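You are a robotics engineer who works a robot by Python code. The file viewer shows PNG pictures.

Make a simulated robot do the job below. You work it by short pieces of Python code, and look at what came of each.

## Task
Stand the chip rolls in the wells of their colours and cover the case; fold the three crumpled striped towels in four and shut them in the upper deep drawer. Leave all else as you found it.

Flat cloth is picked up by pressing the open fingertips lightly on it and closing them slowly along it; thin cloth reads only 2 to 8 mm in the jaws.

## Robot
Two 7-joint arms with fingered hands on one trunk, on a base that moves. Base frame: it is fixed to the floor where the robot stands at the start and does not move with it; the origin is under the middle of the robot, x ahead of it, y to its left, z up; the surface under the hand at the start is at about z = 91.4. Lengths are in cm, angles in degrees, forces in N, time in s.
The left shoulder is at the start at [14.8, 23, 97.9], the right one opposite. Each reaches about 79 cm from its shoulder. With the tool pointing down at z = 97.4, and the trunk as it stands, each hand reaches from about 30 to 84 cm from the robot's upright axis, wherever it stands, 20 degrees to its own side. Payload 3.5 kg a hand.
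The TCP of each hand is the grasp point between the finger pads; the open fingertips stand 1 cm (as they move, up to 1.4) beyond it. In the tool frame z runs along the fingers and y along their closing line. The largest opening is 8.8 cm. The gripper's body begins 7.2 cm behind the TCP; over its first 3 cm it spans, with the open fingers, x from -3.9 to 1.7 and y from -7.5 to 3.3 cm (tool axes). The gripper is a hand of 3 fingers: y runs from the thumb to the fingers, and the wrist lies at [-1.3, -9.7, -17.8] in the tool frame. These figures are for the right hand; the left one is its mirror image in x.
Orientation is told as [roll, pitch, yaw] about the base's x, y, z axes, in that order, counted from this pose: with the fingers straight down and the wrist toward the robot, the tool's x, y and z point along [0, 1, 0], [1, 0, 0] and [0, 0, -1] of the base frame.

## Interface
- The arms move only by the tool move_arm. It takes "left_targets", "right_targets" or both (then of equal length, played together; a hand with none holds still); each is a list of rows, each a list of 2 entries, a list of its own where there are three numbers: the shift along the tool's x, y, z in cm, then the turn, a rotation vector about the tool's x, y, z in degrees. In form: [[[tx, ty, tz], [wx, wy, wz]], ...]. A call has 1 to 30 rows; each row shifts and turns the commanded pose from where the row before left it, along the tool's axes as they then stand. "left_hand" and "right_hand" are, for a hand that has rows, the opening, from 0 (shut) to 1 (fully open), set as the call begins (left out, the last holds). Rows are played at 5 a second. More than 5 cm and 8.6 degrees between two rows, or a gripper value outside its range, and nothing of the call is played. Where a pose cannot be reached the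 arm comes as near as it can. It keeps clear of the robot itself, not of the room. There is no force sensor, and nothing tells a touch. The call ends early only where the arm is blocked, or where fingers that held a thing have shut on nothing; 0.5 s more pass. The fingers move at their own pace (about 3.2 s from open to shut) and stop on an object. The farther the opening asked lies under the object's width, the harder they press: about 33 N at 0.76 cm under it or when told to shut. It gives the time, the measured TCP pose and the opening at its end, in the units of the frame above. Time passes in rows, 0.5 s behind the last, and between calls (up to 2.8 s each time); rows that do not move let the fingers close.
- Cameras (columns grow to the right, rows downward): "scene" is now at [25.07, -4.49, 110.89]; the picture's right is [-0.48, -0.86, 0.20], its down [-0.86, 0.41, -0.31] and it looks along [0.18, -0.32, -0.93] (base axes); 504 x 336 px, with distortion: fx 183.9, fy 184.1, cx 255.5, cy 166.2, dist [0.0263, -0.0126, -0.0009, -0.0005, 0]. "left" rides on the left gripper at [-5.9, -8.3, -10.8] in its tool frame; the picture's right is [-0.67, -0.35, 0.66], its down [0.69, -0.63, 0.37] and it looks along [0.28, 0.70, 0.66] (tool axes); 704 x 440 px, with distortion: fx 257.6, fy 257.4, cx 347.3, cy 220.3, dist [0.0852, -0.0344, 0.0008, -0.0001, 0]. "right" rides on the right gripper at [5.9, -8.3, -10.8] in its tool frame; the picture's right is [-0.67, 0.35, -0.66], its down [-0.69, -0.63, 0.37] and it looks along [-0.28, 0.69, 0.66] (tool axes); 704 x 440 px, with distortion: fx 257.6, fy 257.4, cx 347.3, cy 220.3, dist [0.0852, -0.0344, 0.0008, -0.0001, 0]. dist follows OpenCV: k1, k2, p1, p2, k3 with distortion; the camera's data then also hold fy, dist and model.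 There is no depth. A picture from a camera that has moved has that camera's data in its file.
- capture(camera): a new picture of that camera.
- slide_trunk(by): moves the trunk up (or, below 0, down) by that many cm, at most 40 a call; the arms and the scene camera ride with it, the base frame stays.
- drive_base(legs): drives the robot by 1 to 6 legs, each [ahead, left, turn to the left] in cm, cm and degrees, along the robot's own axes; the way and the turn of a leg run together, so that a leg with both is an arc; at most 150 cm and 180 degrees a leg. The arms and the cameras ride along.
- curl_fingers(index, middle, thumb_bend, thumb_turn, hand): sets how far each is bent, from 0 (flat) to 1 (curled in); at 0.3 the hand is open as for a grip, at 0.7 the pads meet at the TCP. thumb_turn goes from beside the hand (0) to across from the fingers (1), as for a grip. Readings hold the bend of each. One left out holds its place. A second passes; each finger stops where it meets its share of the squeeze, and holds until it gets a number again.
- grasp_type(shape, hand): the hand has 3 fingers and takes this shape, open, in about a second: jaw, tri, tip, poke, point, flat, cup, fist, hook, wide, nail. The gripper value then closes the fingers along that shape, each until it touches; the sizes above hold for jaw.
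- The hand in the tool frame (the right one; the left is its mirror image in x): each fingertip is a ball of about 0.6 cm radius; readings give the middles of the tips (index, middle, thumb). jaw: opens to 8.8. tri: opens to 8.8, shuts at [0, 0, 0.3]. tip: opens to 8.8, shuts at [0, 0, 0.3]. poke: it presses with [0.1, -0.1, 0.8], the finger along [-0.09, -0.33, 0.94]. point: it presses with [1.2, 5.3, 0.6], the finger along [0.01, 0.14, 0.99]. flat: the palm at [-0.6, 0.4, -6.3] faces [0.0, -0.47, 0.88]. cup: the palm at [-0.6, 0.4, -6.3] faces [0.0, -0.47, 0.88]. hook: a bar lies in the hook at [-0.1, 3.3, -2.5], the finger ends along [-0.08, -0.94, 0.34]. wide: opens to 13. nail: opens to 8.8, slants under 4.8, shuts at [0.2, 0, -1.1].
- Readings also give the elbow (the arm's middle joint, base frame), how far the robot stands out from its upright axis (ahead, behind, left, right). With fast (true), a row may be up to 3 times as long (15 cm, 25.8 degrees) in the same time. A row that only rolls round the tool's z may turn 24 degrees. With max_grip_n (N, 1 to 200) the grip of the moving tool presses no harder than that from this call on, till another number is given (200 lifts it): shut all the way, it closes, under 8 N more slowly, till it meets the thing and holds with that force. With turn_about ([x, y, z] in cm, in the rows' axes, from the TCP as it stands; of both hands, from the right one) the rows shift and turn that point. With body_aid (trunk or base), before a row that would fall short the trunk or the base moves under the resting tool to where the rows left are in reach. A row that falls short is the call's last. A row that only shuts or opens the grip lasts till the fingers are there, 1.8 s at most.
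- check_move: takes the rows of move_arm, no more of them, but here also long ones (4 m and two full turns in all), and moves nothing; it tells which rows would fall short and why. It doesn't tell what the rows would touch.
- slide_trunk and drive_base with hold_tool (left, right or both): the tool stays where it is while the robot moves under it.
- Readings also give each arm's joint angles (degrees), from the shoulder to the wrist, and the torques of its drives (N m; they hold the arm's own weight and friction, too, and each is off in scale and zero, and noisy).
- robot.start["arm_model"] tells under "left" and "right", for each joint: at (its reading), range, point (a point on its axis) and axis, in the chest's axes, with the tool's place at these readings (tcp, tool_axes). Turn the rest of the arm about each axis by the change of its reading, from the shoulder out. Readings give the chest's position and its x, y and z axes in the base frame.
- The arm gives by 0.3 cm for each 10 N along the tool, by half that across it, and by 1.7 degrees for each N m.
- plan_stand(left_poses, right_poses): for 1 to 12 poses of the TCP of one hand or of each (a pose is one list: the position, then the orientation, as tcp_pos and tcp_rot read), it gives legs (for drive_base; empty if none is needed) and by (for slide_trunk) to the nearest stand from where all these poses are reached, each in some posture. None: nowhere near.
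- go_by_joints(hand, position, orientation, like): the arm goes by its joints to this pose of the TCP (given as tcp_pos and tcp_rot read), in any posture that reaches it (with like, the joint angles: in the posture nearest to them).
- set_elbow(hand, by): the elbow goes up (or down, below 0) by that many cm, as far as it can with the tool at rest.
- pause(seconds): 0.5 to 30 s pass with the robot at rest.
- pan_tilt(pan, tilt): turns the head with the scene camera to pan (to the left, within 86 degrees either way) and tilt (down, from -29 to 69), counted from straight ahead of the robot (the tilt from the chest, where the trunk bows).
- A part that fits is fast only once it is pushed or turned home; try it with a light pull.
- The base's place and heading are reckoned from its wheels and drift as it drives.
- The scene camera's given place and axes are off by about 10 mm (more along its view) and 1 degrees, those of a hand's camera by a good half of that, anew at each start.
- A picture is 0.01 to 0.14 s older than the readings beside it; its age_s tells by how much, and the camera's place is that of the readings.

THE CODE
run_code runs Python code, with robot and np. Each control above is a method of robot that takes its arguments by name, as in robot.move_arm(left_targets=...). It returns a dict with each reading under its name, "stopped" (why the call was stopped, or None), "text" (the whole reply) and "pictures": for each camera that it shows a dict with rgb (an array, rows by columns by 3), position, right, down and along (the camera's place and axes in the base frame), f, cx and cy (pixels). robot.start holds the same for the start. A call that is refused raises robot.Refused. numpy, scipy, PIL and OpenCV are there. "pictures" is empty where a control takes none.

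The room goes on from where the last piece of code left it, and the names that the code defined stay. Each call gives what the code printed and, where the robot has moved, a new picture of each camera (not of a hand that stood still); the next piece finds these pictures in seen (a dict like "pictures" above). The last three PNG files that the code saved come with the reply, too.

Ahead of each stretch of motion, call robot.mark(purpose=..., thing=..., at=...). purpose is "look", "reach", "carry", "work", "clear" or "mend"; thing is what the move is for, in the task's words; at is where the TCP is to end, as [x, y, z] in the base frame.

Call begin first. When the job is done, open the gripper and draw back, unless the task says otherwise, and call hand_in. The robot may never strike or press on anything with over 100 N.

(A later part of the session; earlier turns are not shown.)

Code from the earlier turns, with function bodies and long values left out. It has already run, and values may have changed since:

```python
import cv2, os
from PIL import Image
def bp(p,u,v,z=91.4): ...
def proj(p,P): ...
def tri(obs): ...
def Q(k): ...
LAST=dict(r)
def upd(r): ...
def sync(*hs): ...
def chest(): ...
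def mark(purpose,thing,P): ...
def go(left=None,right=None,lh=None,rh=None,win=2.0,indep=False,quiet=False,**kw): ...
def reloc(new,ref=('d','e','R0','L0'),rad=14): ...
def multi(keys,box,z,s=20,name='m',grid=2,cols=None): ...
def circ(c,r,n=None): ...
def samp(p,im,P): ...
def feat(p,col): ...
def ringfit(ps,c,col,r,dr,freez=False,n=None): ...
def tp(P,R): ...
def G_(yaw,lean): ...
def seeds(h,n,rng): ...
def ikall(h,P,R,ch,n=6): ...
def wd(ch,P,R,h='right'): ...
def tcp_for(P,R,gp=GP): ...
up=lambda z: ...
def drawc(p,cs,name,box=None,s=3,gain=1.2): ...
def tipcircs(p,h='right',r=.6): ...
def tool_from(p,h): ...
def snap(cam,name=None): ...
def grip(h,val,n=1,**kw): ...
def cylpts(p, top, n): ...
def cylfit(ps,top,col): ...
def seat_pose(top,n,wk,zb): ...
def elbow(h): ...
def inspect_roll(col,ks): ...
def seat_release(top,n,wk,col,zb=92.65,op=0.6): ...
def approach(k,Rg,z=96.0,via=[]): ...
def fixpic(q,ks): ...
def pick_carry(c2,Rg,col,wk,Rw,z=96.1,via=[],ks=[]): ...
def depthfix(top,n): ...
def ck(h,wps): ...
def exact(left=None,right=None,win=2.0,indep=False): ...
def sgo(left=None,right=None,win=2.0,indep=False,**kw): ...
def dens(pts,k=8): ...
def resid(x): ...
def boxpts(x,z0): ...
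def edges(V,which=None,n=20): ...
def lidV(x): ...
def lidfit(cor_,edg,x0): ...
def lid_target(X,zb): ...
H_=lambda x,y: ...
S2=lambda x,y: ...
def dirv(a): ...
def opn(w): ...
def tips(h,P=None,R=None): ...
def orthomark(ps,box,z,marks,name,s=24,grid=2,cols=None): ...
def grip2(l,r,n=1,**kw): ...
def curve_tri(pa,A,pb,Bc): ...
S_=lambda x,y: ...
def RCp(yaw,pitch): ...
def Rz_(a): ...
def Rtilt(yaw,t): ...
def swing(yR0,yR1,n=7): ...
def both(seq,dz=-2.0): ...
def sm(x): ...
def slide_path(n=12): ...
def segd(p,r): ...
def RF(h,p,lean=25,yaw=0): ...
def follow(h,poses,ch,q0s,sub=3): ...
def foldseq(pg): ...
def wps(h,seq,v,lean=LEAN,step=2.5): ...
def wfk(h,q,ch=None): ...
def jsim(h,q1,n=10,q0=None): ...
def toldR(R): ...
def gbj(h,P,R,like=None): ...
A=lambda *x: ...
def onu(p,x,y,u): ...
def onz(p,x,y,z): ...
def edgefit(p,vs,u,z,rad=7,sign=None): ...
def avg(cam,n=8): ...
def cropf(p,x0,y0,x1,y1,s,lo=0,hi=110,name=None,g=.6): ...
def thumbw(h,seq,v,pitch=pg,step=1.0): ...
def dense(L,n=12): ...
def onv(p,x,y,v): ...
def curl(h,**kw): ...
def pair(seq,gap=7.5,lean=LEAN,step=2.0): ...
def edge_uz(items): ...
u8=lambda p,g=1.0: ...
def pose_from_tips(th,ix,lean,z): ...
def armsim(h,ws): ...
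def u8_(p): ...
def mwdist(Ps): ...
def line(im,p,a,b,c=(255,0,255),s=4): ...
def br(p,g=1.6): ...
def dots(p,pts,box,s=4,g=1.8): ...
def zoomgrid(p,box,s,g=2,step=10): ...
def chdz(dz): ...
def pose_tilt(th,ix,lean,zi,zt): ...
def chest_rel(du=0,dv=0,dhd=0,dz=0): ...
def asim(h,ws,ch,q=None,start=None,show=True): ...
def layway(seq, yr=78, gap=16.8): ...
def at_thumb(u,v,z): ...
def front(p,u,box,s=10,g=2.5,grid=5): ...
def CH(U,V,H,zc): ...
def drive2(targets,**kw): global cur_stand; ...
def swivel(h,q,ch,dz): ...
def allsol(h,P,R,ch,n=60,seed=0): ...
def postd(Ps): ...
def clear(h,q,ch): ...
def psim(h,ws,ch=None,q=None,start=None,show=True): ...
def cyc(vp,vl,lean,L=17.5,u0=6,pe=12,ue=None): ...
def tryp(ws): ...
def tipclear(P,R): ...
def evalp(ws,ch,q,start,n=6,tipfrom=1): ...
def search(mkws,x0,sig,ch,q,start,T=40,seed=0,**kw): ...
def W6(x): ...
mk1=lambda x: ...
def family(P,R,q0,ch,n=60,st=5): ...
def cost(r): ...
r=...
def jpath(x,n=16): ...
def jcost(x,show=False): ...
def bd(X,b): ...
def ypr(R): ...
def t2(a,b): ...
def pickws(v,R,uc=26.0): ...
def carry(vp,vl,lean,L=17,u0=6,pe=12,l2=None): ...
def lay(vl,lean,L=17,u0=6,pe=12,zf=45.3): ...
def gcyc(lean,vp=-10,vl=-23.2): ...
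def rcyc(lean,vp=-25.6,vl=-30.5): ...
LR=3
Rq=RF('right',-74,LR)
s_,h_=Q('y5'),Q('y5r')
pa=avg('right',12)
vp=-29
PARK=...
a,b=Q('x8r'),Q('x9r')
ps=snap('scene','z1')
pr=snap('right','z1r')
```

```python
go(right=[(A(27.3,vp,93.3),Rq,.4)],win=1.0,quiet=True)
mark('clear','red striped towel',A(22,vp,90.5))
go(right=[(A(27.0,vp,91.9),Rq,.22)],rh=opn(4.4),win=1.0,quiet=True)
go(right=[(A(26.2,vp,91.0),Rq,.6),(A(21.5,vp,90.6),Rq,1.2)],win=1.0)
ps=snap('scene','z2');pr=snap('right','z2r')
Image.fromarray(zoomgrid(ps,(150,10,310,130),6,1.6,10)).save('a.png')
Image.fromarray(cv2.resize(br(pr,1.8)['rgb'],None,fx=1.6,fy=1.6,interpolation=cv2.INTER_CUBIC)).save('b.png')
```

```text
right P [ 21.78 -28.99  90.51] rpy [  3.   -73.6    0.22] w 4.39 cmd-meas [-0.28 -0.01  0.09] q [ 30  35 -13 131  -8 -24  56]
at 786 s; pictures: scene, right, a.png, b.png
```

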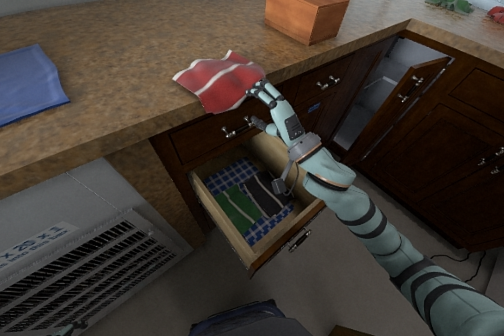

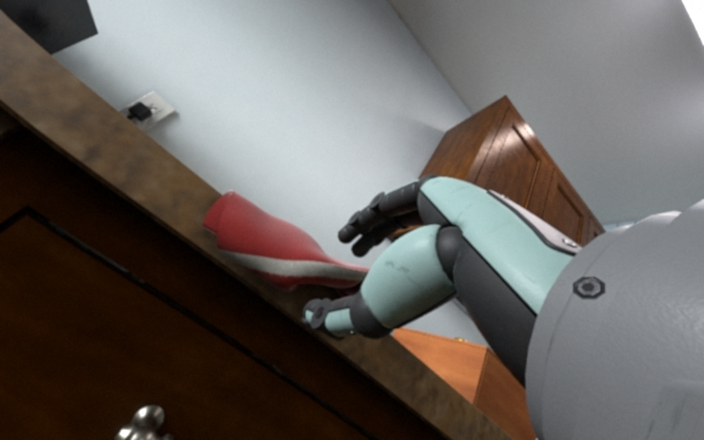

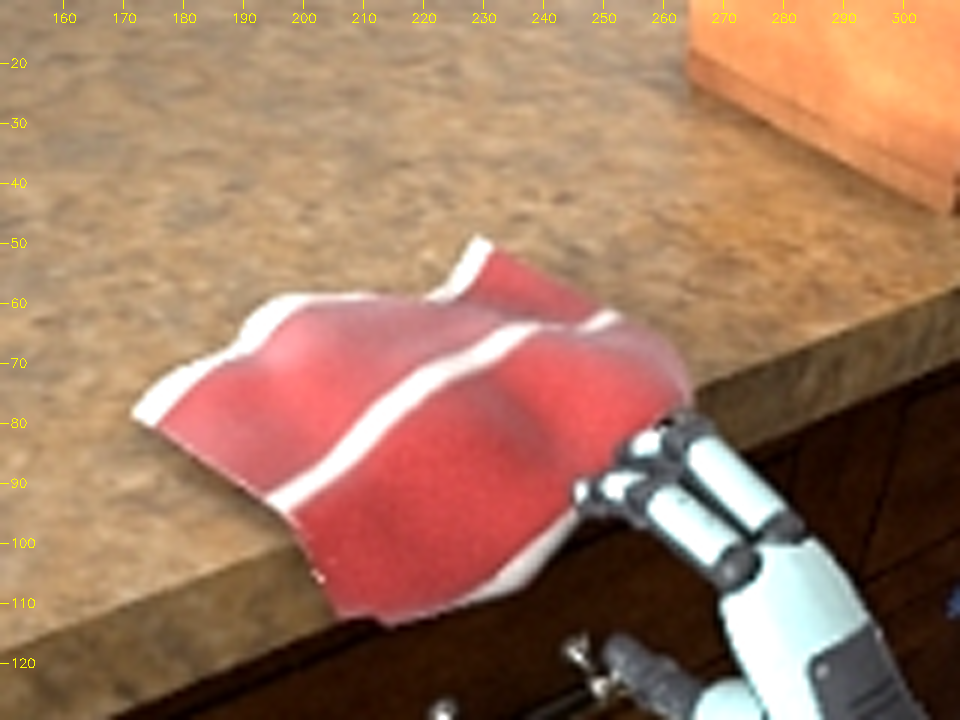

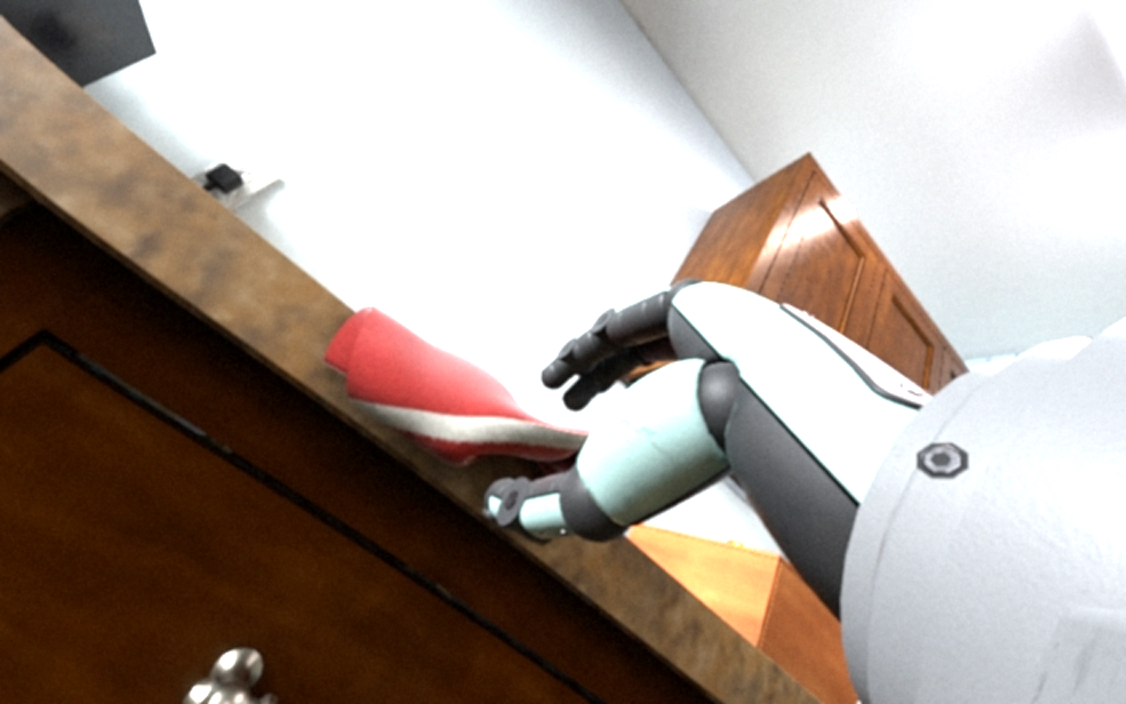

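```python
for l in(20,28):
    Rp_=RF('right',10,l)
    DN=[(A(17,-28,86),RF('right',-52,l*.6),3),(A(15,-26,76),RF('right',-20,l),3),(A(18,-24.5,63),RF('right',2,l),2.5),(A(27.5,-23.5,52),Rp_,2),(A(29.2,-23.3,47.4),Rp_,1),(A(27.9,-23.3,46.9),Rp_,1)]
    print(l);psim('right',DN)
```

```text
20
[ 17. -28.  86.] [ 28  58 -15 139  18 -35  65] el [-27. -46.  81.] 0.0 [(8.0, 'up', 'post'), (10.5, 'fore', 'post')]
[ 15. -26.  76.] [ 42  70 -34 134  50 -46  68] el [-23. -49.  87.] 0.0 [(8.1, 'up', 'post'), (11.0, 'fore', 'post')]
[ 18.  -24.5  63. ] [ 55  55 -52 110  64 -55  61] el [-16. -46.  83.] 0.0 [(8.1, 'collar', 'frontin'), (8.3, 'fore', 'front')]
[ 27.5 -23.5  52. ] [ 66  31 -59  64  77 -48  36] el [ -5. -38.  79.] 0.01 [(3.3, 'cam', 'lwall'), (3.5, 'collar', 'cab')]
[ 29.2 -23.3  47.4] [ 67  20 -58  44  84 -42  18] el [ -3. -33.  78.] 0.03 [(3.0, 'fore', 'front'), (3.1, 'cam', 'lwall')]
[ 27.9 -23.3  46.9] [ 65  23 -59  48  81 -42  21] el [ -4. -34.  78.] 0.01 [(2.0, 'fore', 'front'), (2.3, 'fore', 'frontin')]
28
[ 17. -28.  86.] [ 28  61 -16 137  19 -27  66] el [-27. -47.  82.] 0.0 [(7.8, 'up', 'post'), (10.6, 'fore', 'post')]
[ 15. -26.  76.] [ 46  76 -42 130  51 -29  66] el [-24. -50.  90.] 0.01 [(7.9, 'up', 'post'), (11.1, 'fore', 'post')]
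[ 18.  -24.5  63. ] [ 61  60 -62 108  70 -39  57] el [-15. -48.  86.] 0.0 [(7.5, 'collar', 'frontin'), (8.0, 'collar', 'front')]
[ 27.5 -23.5  52. ] [ 69  33 -67  60  96 -39  25] el [ -5. -38.  81.] 0.01 [(4.0, 'collar', 'cab'), (4.7, 'fore', 'front')]
[ 29.2 -23.3  47.4] [ 68  20 -60  37 105 -40   3] el [ -2. -33.  79.] 0.01 [(3.1, 'fore', 'front'), (3.3, 'fore', 'frontin')]
[ 27.9 -23.3  46.9] [ 66  23 -62  42 103 -39   6] el [ -4. -34.  78.] 0.01 [(2.0, 'fore', 'front'), (2.3, 'fore', 'frontin')]
at 786 s; pictures: none, as the robot has not moved
```

```python
LG=21;Rp_=RF('right',10,LG)
DN=[(A(17,-28,86),RF('right',-52,12),3),(A(15,-26,76),RF('right',-20,LG),3),(A(18,-24.5,63),RF('right',2,LG),2.5),(A(27.8,-23.5,51.5),Rp_,2)]
mark('mend','green striped towel, re-lay it flat',A(29,-23.3,47.4))
sgo(right=DN[:3],win=3,quiet=True);snap('right','z3r');psim('right',DN[3:])
sgo(right=DN[3:],win=2)
print(np.round(elbow('right'),1),clear('right',LAST['right_joint angles'],chest())[:2])
ps=snap('scene','z4');pr=snap('right','z4r')
Image.fromarray(zoomgrid(Q('z3r'),(120,170,400,440),4,2.8,10)).save('a.png')
Image.fromarray(zoomgrid(avg('right',5),(140,80,460,440),3,3.2,20)).save('b.png')
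for z in(46,):orthomark([br(Q('z3r'),2.8),br(pr,3.2)],(22,42,-36,-14),z,[],'c',s=30,grid=1)
```

```text
[ 27.8 -23.5  51.5] [ 66  30 -60  62  80 -47  33] el [ -5. -37.  79.] 0.01 [(3.5, 'cam', 'lwall'), (3.5, 'collar', 'cab')]
right P [ 27.94 -23.47  51.39] rpy [20.9  10.2   0.52] w 4.39 cmd-meas [-0.14 -0.03  0.11] q [ 66  30 -59  63  79 -48  33]
[ -5.1 -37.4  79.4] [(3.3, 'cam', 'lwall'), (3.4, 'collar', 'cab')]
at 792 s; pictures: scene, right, a.png, b.png, c.png
```

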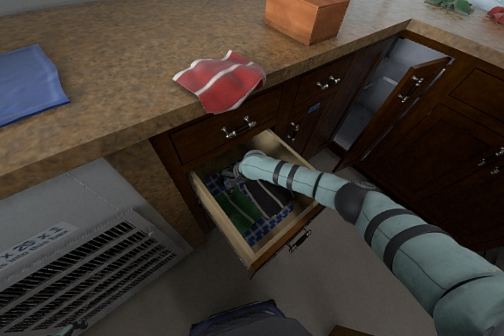

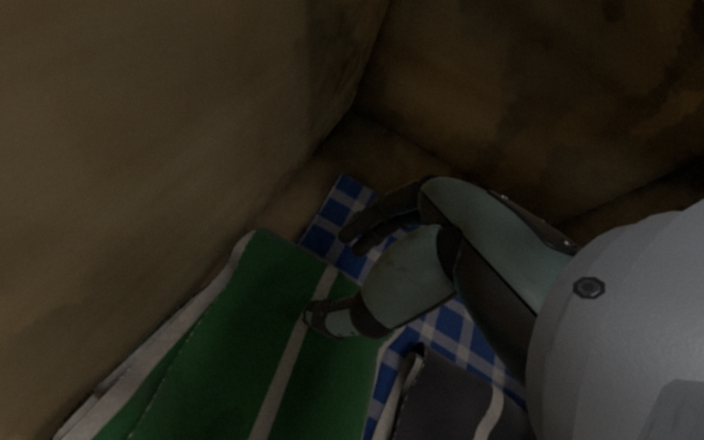

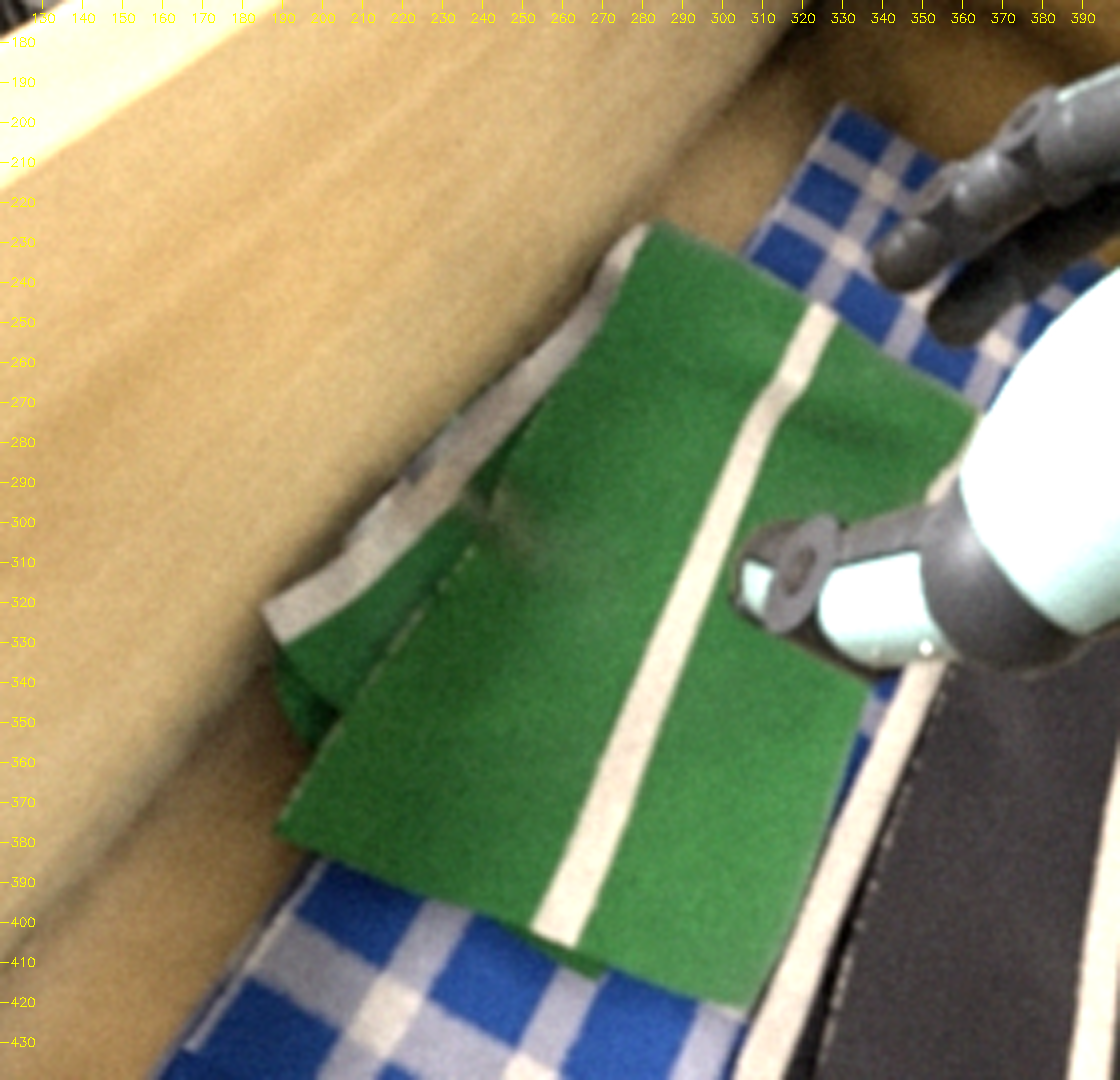

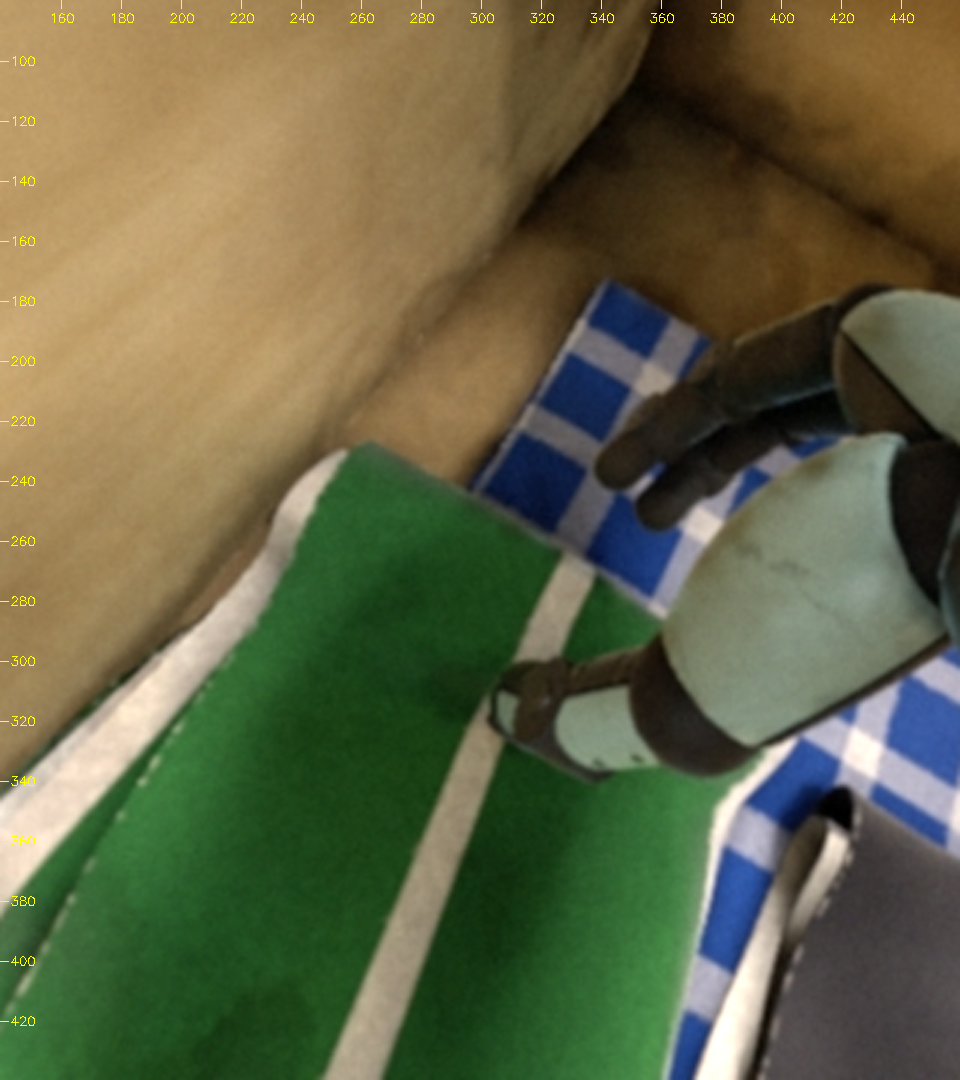

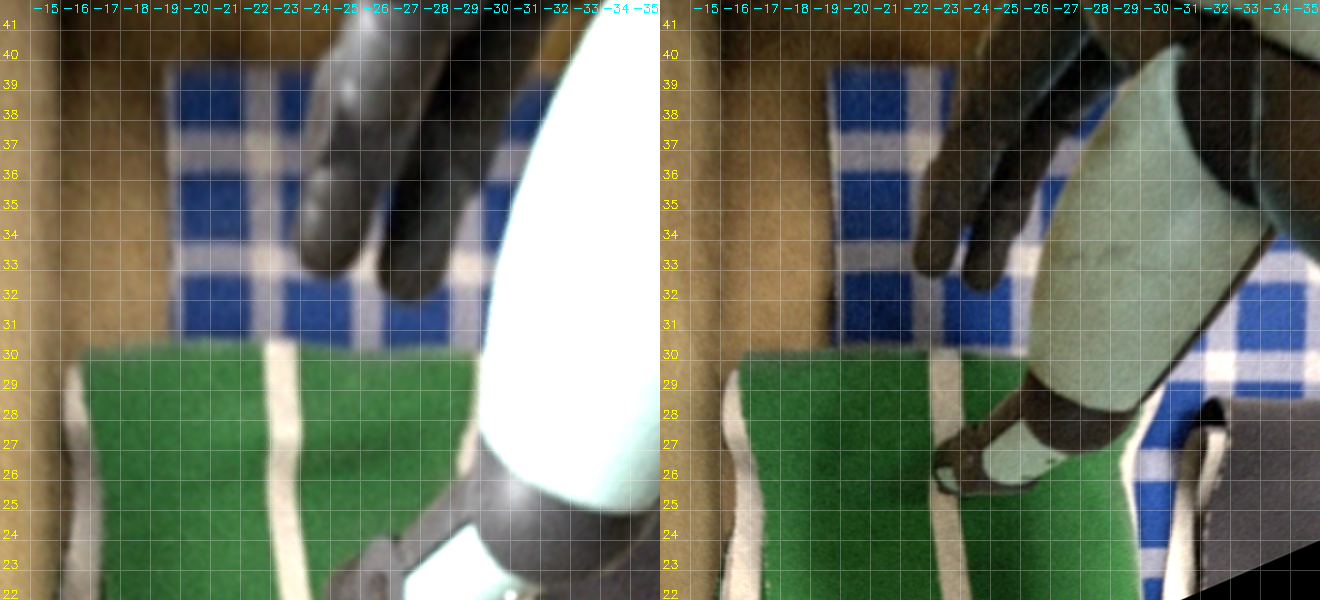

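```python
rows=[]
for n in('y0r','z3r','z4r','x8r','x9r','w8r','w9r','w7r','y1','w7'):
    p=Q(n);us=np.arange(31.6,35.2,.03);prof=0
    for v_ in np.arange(-21.6,-20.2,.1):
        uv=proj(p,np.c_[us,np.full_like(us,v_),np.full_like(us,46)]).astype(np.float32)
        prof=prof+cv2.remap(p['rgb'][...,0].astype(np.float32),uv[None,:,0],uv[None,:,1],cv2.INTER_CUBIC)[0]
    w=np.clip(prof-(prof.min()+prof.max())/2,0,None);uc=(w*us).sum()/w.sum();o=np.array(p['position']);sl=(uc-o[0])/(o[2]-46);rows.append((sl,uc));print(n,round(sl,2),round(uc,2),round(prof.max()/max(prof.min(),1),1))
r=np.array(rows[:8]);print(np.polyfit(r[:,0],r[:,1],1))
print(tri([(Q('z3r'),325,246),(Q('z4r'),333,266),(Q('x9r'),341,252),(Q('y0r'),301,273)]))
```

```text
y0r 0.72 33.33 4.3
z3r 0.76 33.38 4.3
z4r 0.58 33.46 7.7
x8r 0.68 33.47 4.5
x9r 0.43 33.48 6.0
w8r nan nan 0.0
w9r 0.66 33.44 4.8
w7r 0.87 33.31 4.1
y1 0.52 33.4 5.1
w7 0.52 33.47 4.9
Traceback (most recent call last):
  File "code330", line 8, in <module>
    r=np.array(rows[:8]);print(np.polyfit(r[:,0],r[:,1],1))
                               ~~~~~~~~~~^^^^^^^^^^^^^^^^^
numpy.linalg.LinAlgError: SVD did not converge in Linear Least Squares
at 792 s; pictures: none, as the robot has not moved
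```

```python
q0=np.array(LAST['right_joint angles'],float)
print(LAST['right_fingertips'])
for l,pp in((21,4),(17,3)):
    R=RF('right',pp,l);t=tips('right',A(0,0,0),R);print(np.round(t,2))
    Ps=A(26.4,-23.4,46.85)-t[2];Pe=A(26.5,-23.4,46.8)-R@A(0,-.95,.4)
    for dz in(0,4):
        print(l,pp,dz,np.round(Ps+t,2).tolist())
        psim('right',[(Ps+A(0,0,2),R),(Ps,R),(Pe,R)],q=swivel('right',q0,chest(),dz) if dz else q0)
```

```text
[[0.45, 2.83, 0.41], [-0.95, 2.9, 0.31], [0.03, -2.79, 0.16]]
[[ 2.81  0.57 -0.42]
 [ 2.85 -0.78 -0.83]
 [-2.79  0.09  0.06]]
21 4 0 [[32.0, -22.92, 46.38], [32.04, -24.26, 45.96], [26.4, -23.4, 46.85]]
[ 29.2 -23.5  48.8] [ 64  25 -58  54  78 -37  21] el [ -5. -35.  78.] 0.02 [(1.9, 'fore', 'front'), (2.4, 'fore', 'frontin')]
[ 29.2 -23.5  46.8] [ 63  22 -57  47  82 -34  13] el [ -5. -34.  77.] 0.02 [(1.1, 'fore', 'front'), (1.4, 'fore', 'frontin')]
[ 27.5 -23.5  47.1] [ 61  26 -58  55  77 -35  20] el [ -6. -35.  77.] 0.02 [(0.3, 'fore', 'front'), (0.7, 'fore', 'frontin')]
21 4 4 [[32.0, -22.92, 46.38], [32.04, -24.26, 45.96], [26.4, -23.4, 46.85]]
[ 29.2 -23.5  48.8] [ 72  29 -77  54  89 -26  23] el [ -3. -37.  81.] 0.03 [(3.5, 'collar', 'cab'), (3.6, 'cam', 'lwall')]
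[ 29.2 -23.5  46.8] [ 70  25 -75  47  94 -25  13] el [ -3. -35.  80.] 0.03 [(2.9, 'fore', 'front'), (3.2, 'fore', 'frontin')]
[ 27.5 -23.5  47.1] [ 70  30 -78  55  87 -23  23] el [ -4. -37.  80.] 0.03 [(2.6, 'fore', 'front'), (2.6, 'fore', 'frontin')]
[[ 2.81  0.55 -0.41]
 [ 2.87 -0.82 -0.73]
 [-2.79  0.08  0.  ]]
17 3 0 [[32.01, -22.93, 46.44], [32.06, -24.29, 46.12], [26.4, -23.4, 46.85]]
[ 29.2 -23.5  48.8] [ 64  26 -60  57  69 -36  29] el [ -5. -35.  78.] 0.01 [(2.0, 'fore', 'front'), (2.5, 'fore', 'frontin')]
[ 29.2 -23.5  46.8] [ 64  23 -60  51  72 -33  22] el [ -5. -34.  77.] 0.02 [(1.2, 'fore', 'front'), (1.6, 'fore', 'frontin')]
[ 27.5 -23.5  47.1] [ 61  27 -60  58  67 -34  29] el [ -6. -36.  77.] 0.01 [(0.4, 'fore', 'front'), (0.7, 'fore', 'frontin')]
17 3 4 [[32.01, -22.93, 46.44], [32.06, -24.29, 46.12], [26.4, -23.4, 46.85]]
[ 29.2 -23.5  48.8] [ 73  30 -81  57  76 -25  36] el [ -3. -37.  82.] 0.03 [(2.6, 'cam', 'lwall'), (4.7, 'fore', 'front')]
[ 29.2 -23.5  46.8] [ 72  26 -81  51  81 -22  28] el [ -3. -35.  80.] 0.03 [(2.6, 'cam', 'lwall'), (4.6, 'fore', 'front')]
[ 27.5 -23.5  47.1] [ 71  30 -81  58  71 -23  38] el [ -4. -37.  81.] 0.03 [(2.6, 'cam', 'lwall'), (3.5, 'fore', 'front')]
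at 792 s; pictures: none, as the robot has not moved
```

```python
upd(robot.set_elbow(hand='right',by=4));sync('right');print(np.round(elbow('right'),1),LAST['right_joint angles'])
LG=18;Rp_=RF('right',2,LG)
ws=[(A(28.9,-23.4,49),Rp_,1.0),(A(28.95,-23.4,47.1),Rp_,.5)]
q,W,Cm=psim('right',ws+[(A(27.3,-23.4,47.1),Rp_)])
if W<.1 and Cm>1.8:
    sgo(right=ws,win=1.0);print(np.round(tips('right'),2))
    pr=snap('right','z5r')
    Image.fromarray(dots(avg('right',4),tips('right'),(180,150,460,400),4,3.6)).save('b.png')
```

```text
[ -2.8 -38.8  83.2] [75.5, 33.8, -79.3, 63.1, 87.9, -35.1, 35.9]
[ 28.9 -23.4  49. ] [ 72  31 -80  59  74 -24  37] el [ -3. -37.  81.] 0.03 [(2.8, 'cam', 'lwall'), (4.3, 'fore', 'front')]
[ 29.  -23.4  47.1] [ 71  28 -80  53  79 -21  29] el [ -3. -36.  80.] 0.03 [(2.7, 'cam', 'lwall'), (4.1, 'fore', 'front')]
[ 27.3 -23.4  47.1] [ 69  31 -80  59  70 -22  38] el [ -4. -37.  80.] 0.03 [(2.3, 'fore', 'front'), (2.4, 'fore', 'frontin')]
right P [ 28.92 -23.48  47.15] rpy [18.1   2.1  -0.28] w 4.39 cmd-meas [ 0.03  0.08 -0.05] q [ 71  29 -80  56  75 -22  34]
[[ 31.74 -22.93  46.8 ]
 [ 31.79 -24.3   46.45]
 [ 26.13 -23.38  47.11]]
at 796 s; pictures: scene, right, b.png
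```

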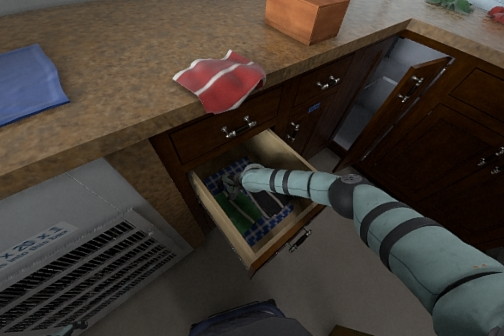

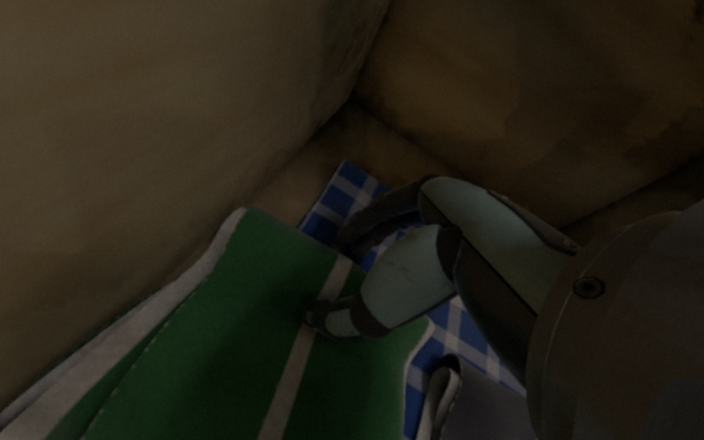

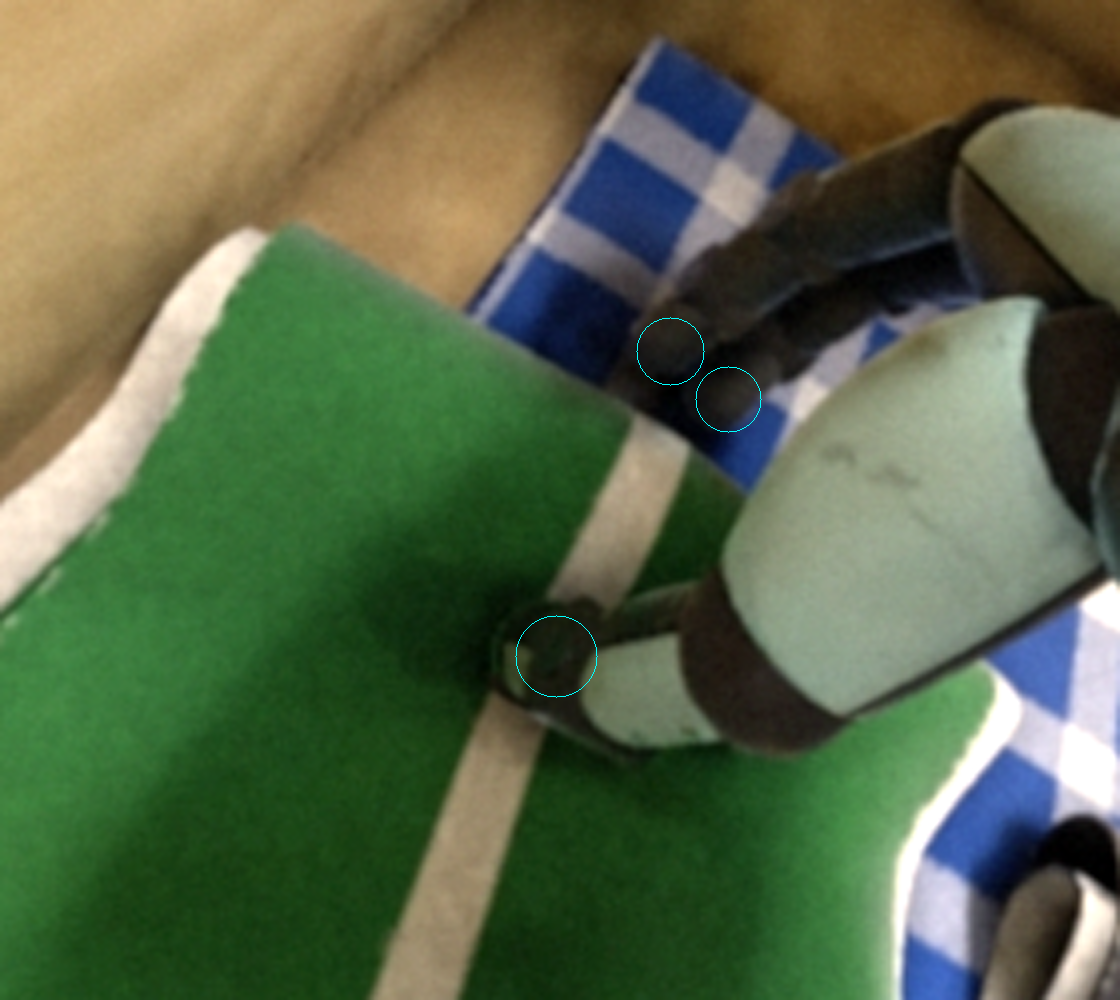

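```python
go(right=[(A(27.85,-23.4,47.0),Rp_,.26)],rh=opn(2.0),max_grip_n=14,win=1.0);print(np.round(tips('right'),2))
pr=snap('right','z6r')
Image.fromarray(dots(avg('right',4),tips('right'),(180,150,460,400),4,3.6)).save('b.png')
```

```text
right P [ 27.78 -23.44  47.08] rpy [18.1   2.1  -0.28] w 1.42 cmd-meas [ 0.07  0.04 -0.08] q [ 70  31 -79  60  69 -23  39]
[[ 28.6  -22.9   47.04]
 [ 28.94 -24.23  46.58]
 [ 26.99 -23.37  47.12]]
at 798 s; pictures: scene, right, b.png
```

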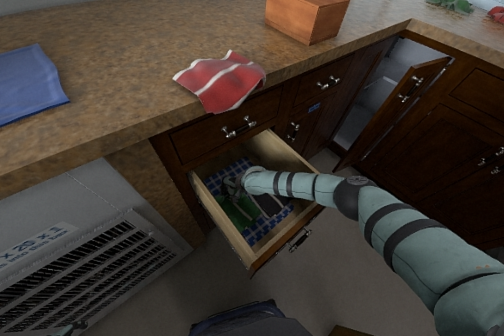

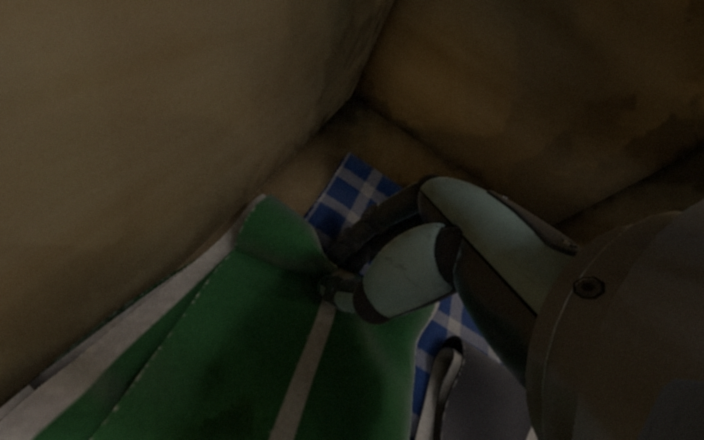

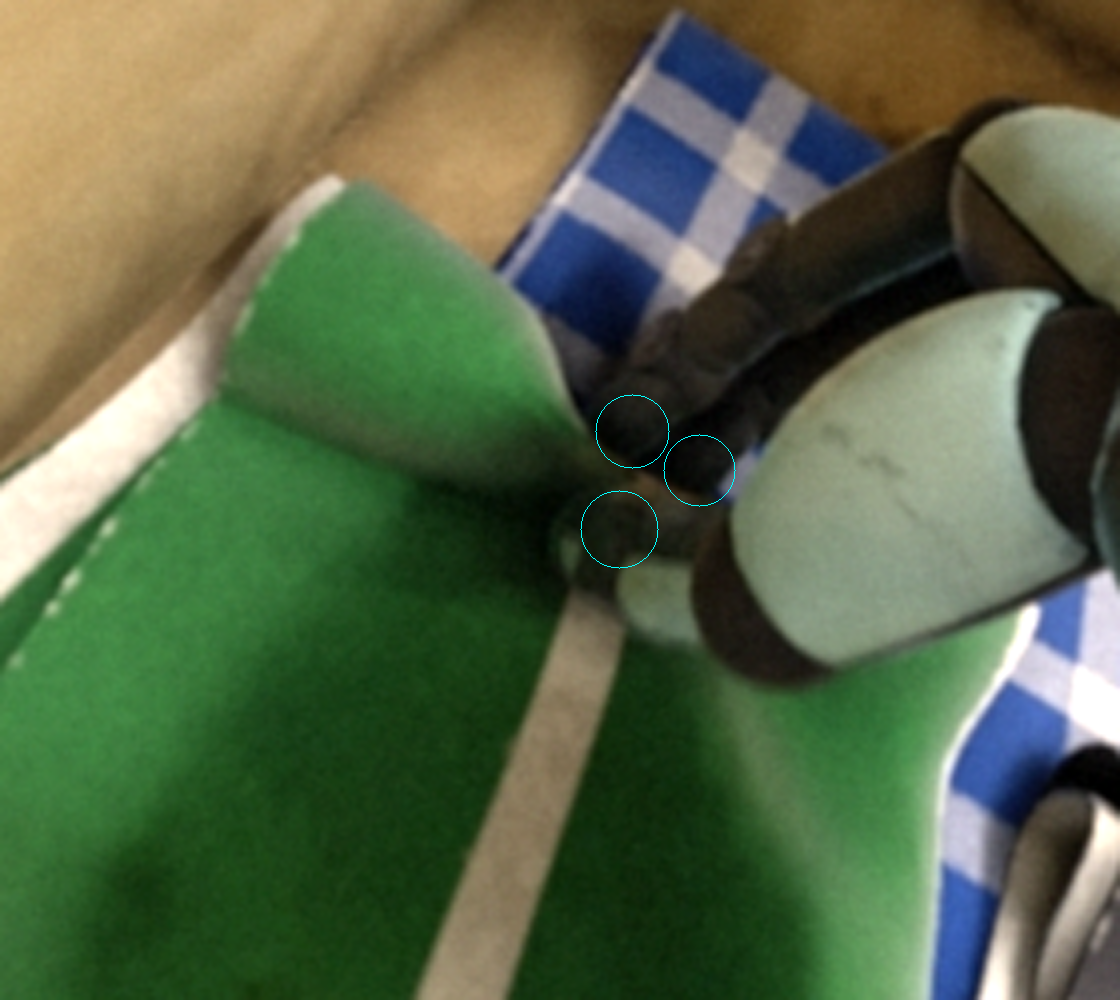

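```python
go(right=[(A(27.6,-23.4,47.0),Rp_,.1)],rh=0,max_grip_n=14,win=1.0,quiet=True);grip('right',0)
ws=[(A(27,-23.4,49),Rp_,.6),(A(25,-23.4,52.5),RF('right',4,LG),.8)]
psim('right',ws);sgo(right=ws,win=1.0);print(LAST['right_fingertips'])
ps=snap('scene','z7');pr=snap('right','z7r')
Image.fromarray(zoomgrid(ps,(180,110,350,280),6,2.0,10)).save('a.png')
Image.fromarray(zoomgrid(avg('right',4),(100,100,480,440),3,3.2,20)).save('b.png')
```

```text
right w 0.0 [[0.5, 0.29, 0.34], [-0.94, 0.31, 0.35], [-0.05, -1.02, 0.4]] t 800.5
[ 27.  -23.4  49. ] [ 69  34 -78  66  66 -26  44] el [ -5. -39.  81.] 0.02 [(2.6, 'fore', 'front'), (2.7, 'fore', 'frontin')]
[ 25.  -23.4  52.5] [ 69  40 -75  78  63 -34  54] el [ -7. -41.  82.] 0.02 [(2.8, 'cam', 'lwall'), (3.2, 'fore', 'front')]
right P [ 24.92 -23.4   52.57] rpy [18.    3.9   0.12] w 0.0 cmd-meas [ 0.08 -0.   -0.07] q [ 69  41 -75  80  61 -35  56]
[[0.5, 0.29, 0.34], [-0.94, 0.31, 0.35], [0.05, -0.95, 0.41]]
at 803 s; pictures: scene, right, a.png, b.png
```

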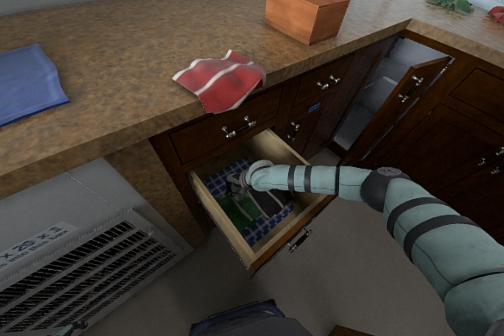

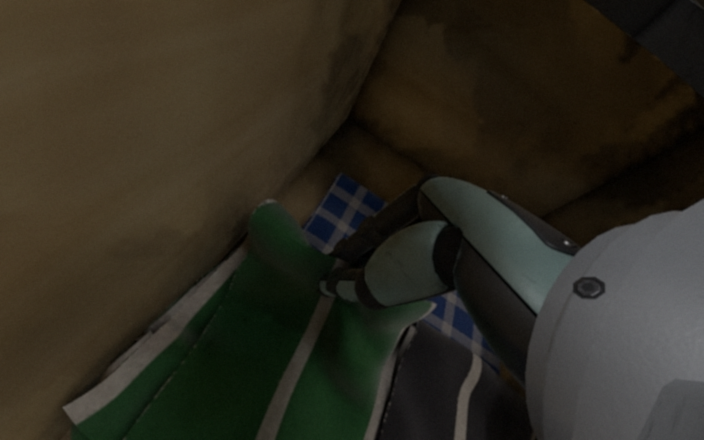

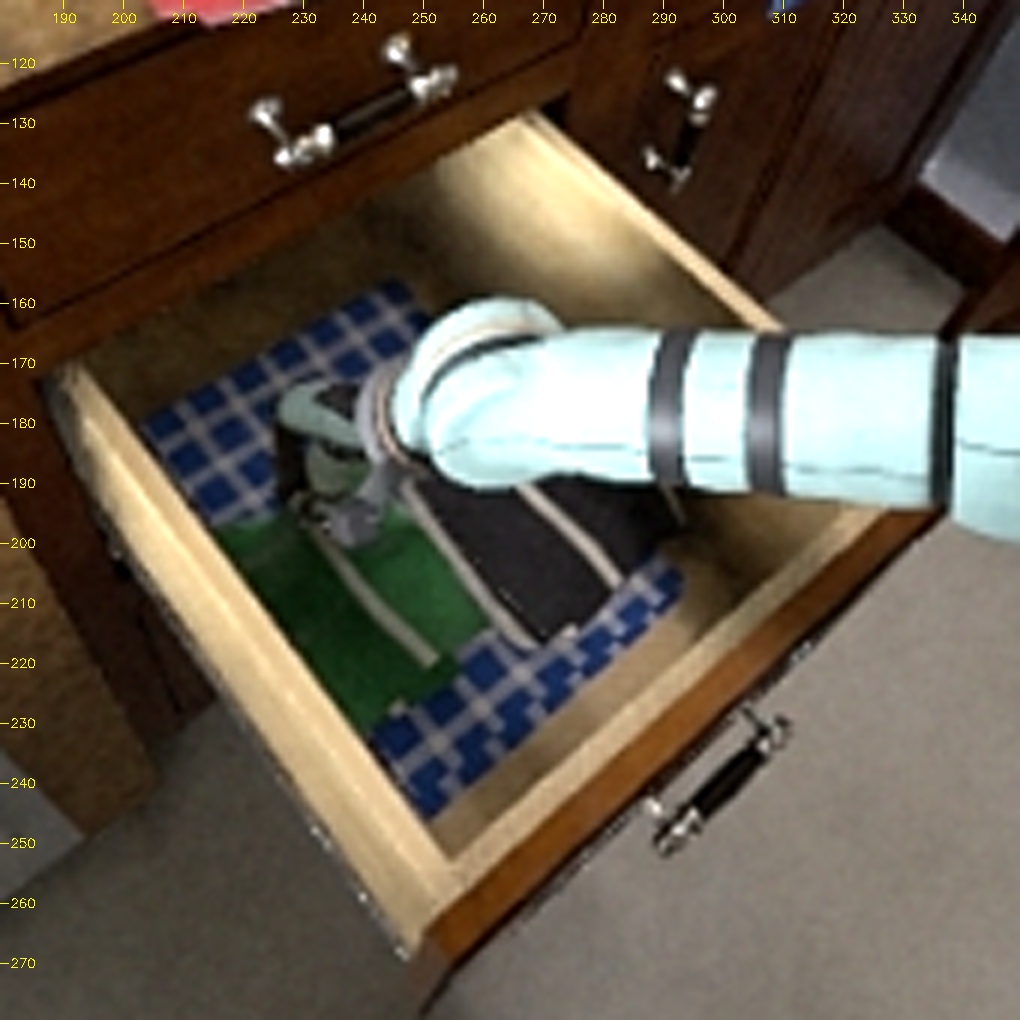

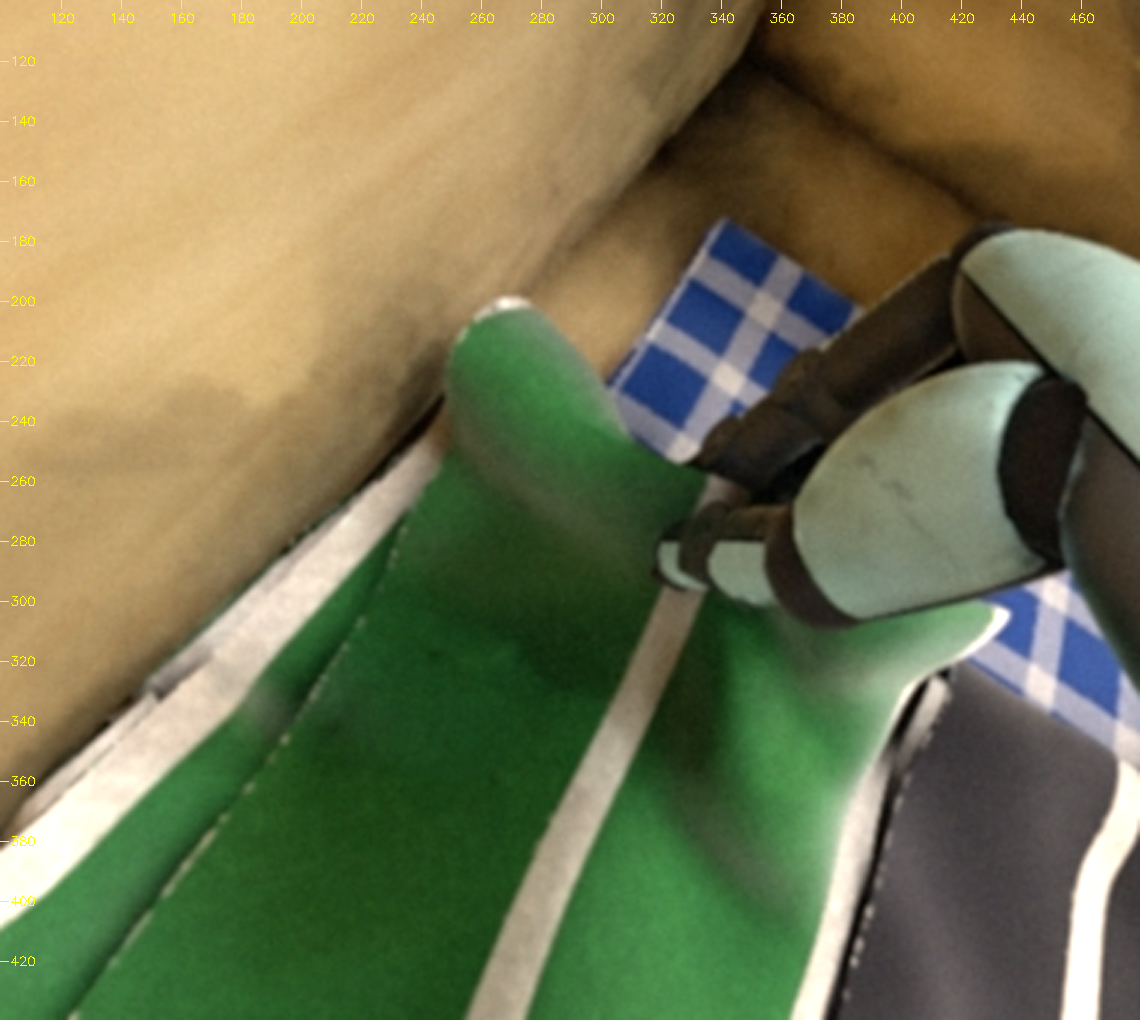

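```python
ws=[(A(21,-24,59),RF('right',6,LG),1.0),(A(14,-24.5,66),RF('right',8,LG),1.1),(A(10.5,-24.5,68),RF('right',10,LG),1.0)]
q,W,Cm=psim('right',ws)
if W<.1 and Cm>1.8:
    sgo(right=ws,win=1.5);print(LAST['right_fingertips'])
    ps=snap('scene','z8');pr=snap('right','z8r')
    Image.fromarray(zoomgrid(avg('scene',6),(215,165,315,265),10,2.2,10)).save('a.png')
    Image.fromarray(zoomgrid(avg('right',4),(140,140,500,440),3,2.6,20)).save('b.png')
```

```text
[ 21. -24.  59.] [ 71  52 -74  98  64 -45  65] el [ -9. -46.  86.] 0.01 [(2.9, 'cam', 'lwall'), (5.0, 'fore', 'front')]
[ 14.  -24.5  66. ] [ 72  67 -71 121  68 -53  75] el [-14. -49.  91.] 0.02 [(6.3, 'cam', 'lwall'), (7.0, 'back', 'cab')]
[ 10.5 -24.5  68. ] [ 72  73 -71 129  71 -56  78] el [-16. -50.  94.] 0.0 [(9.0, 'collar', 'front'), (9.2, 'collar', 'frontin')]
right P [ 10.44 -24.45  68.04] rpy [18.2  10.    0.02] w 0.0 cmd-meas [ 0.06 -0.05 -0.04] q [ 71  73 -69 130  71 -57  79]
[[0.5, 0.29, 0.34], [-0.94, 0.31, 0.35], [0.05, -0.95, 0.41]]
at 809 s; pictures: scene, right, a.png, b.png
```

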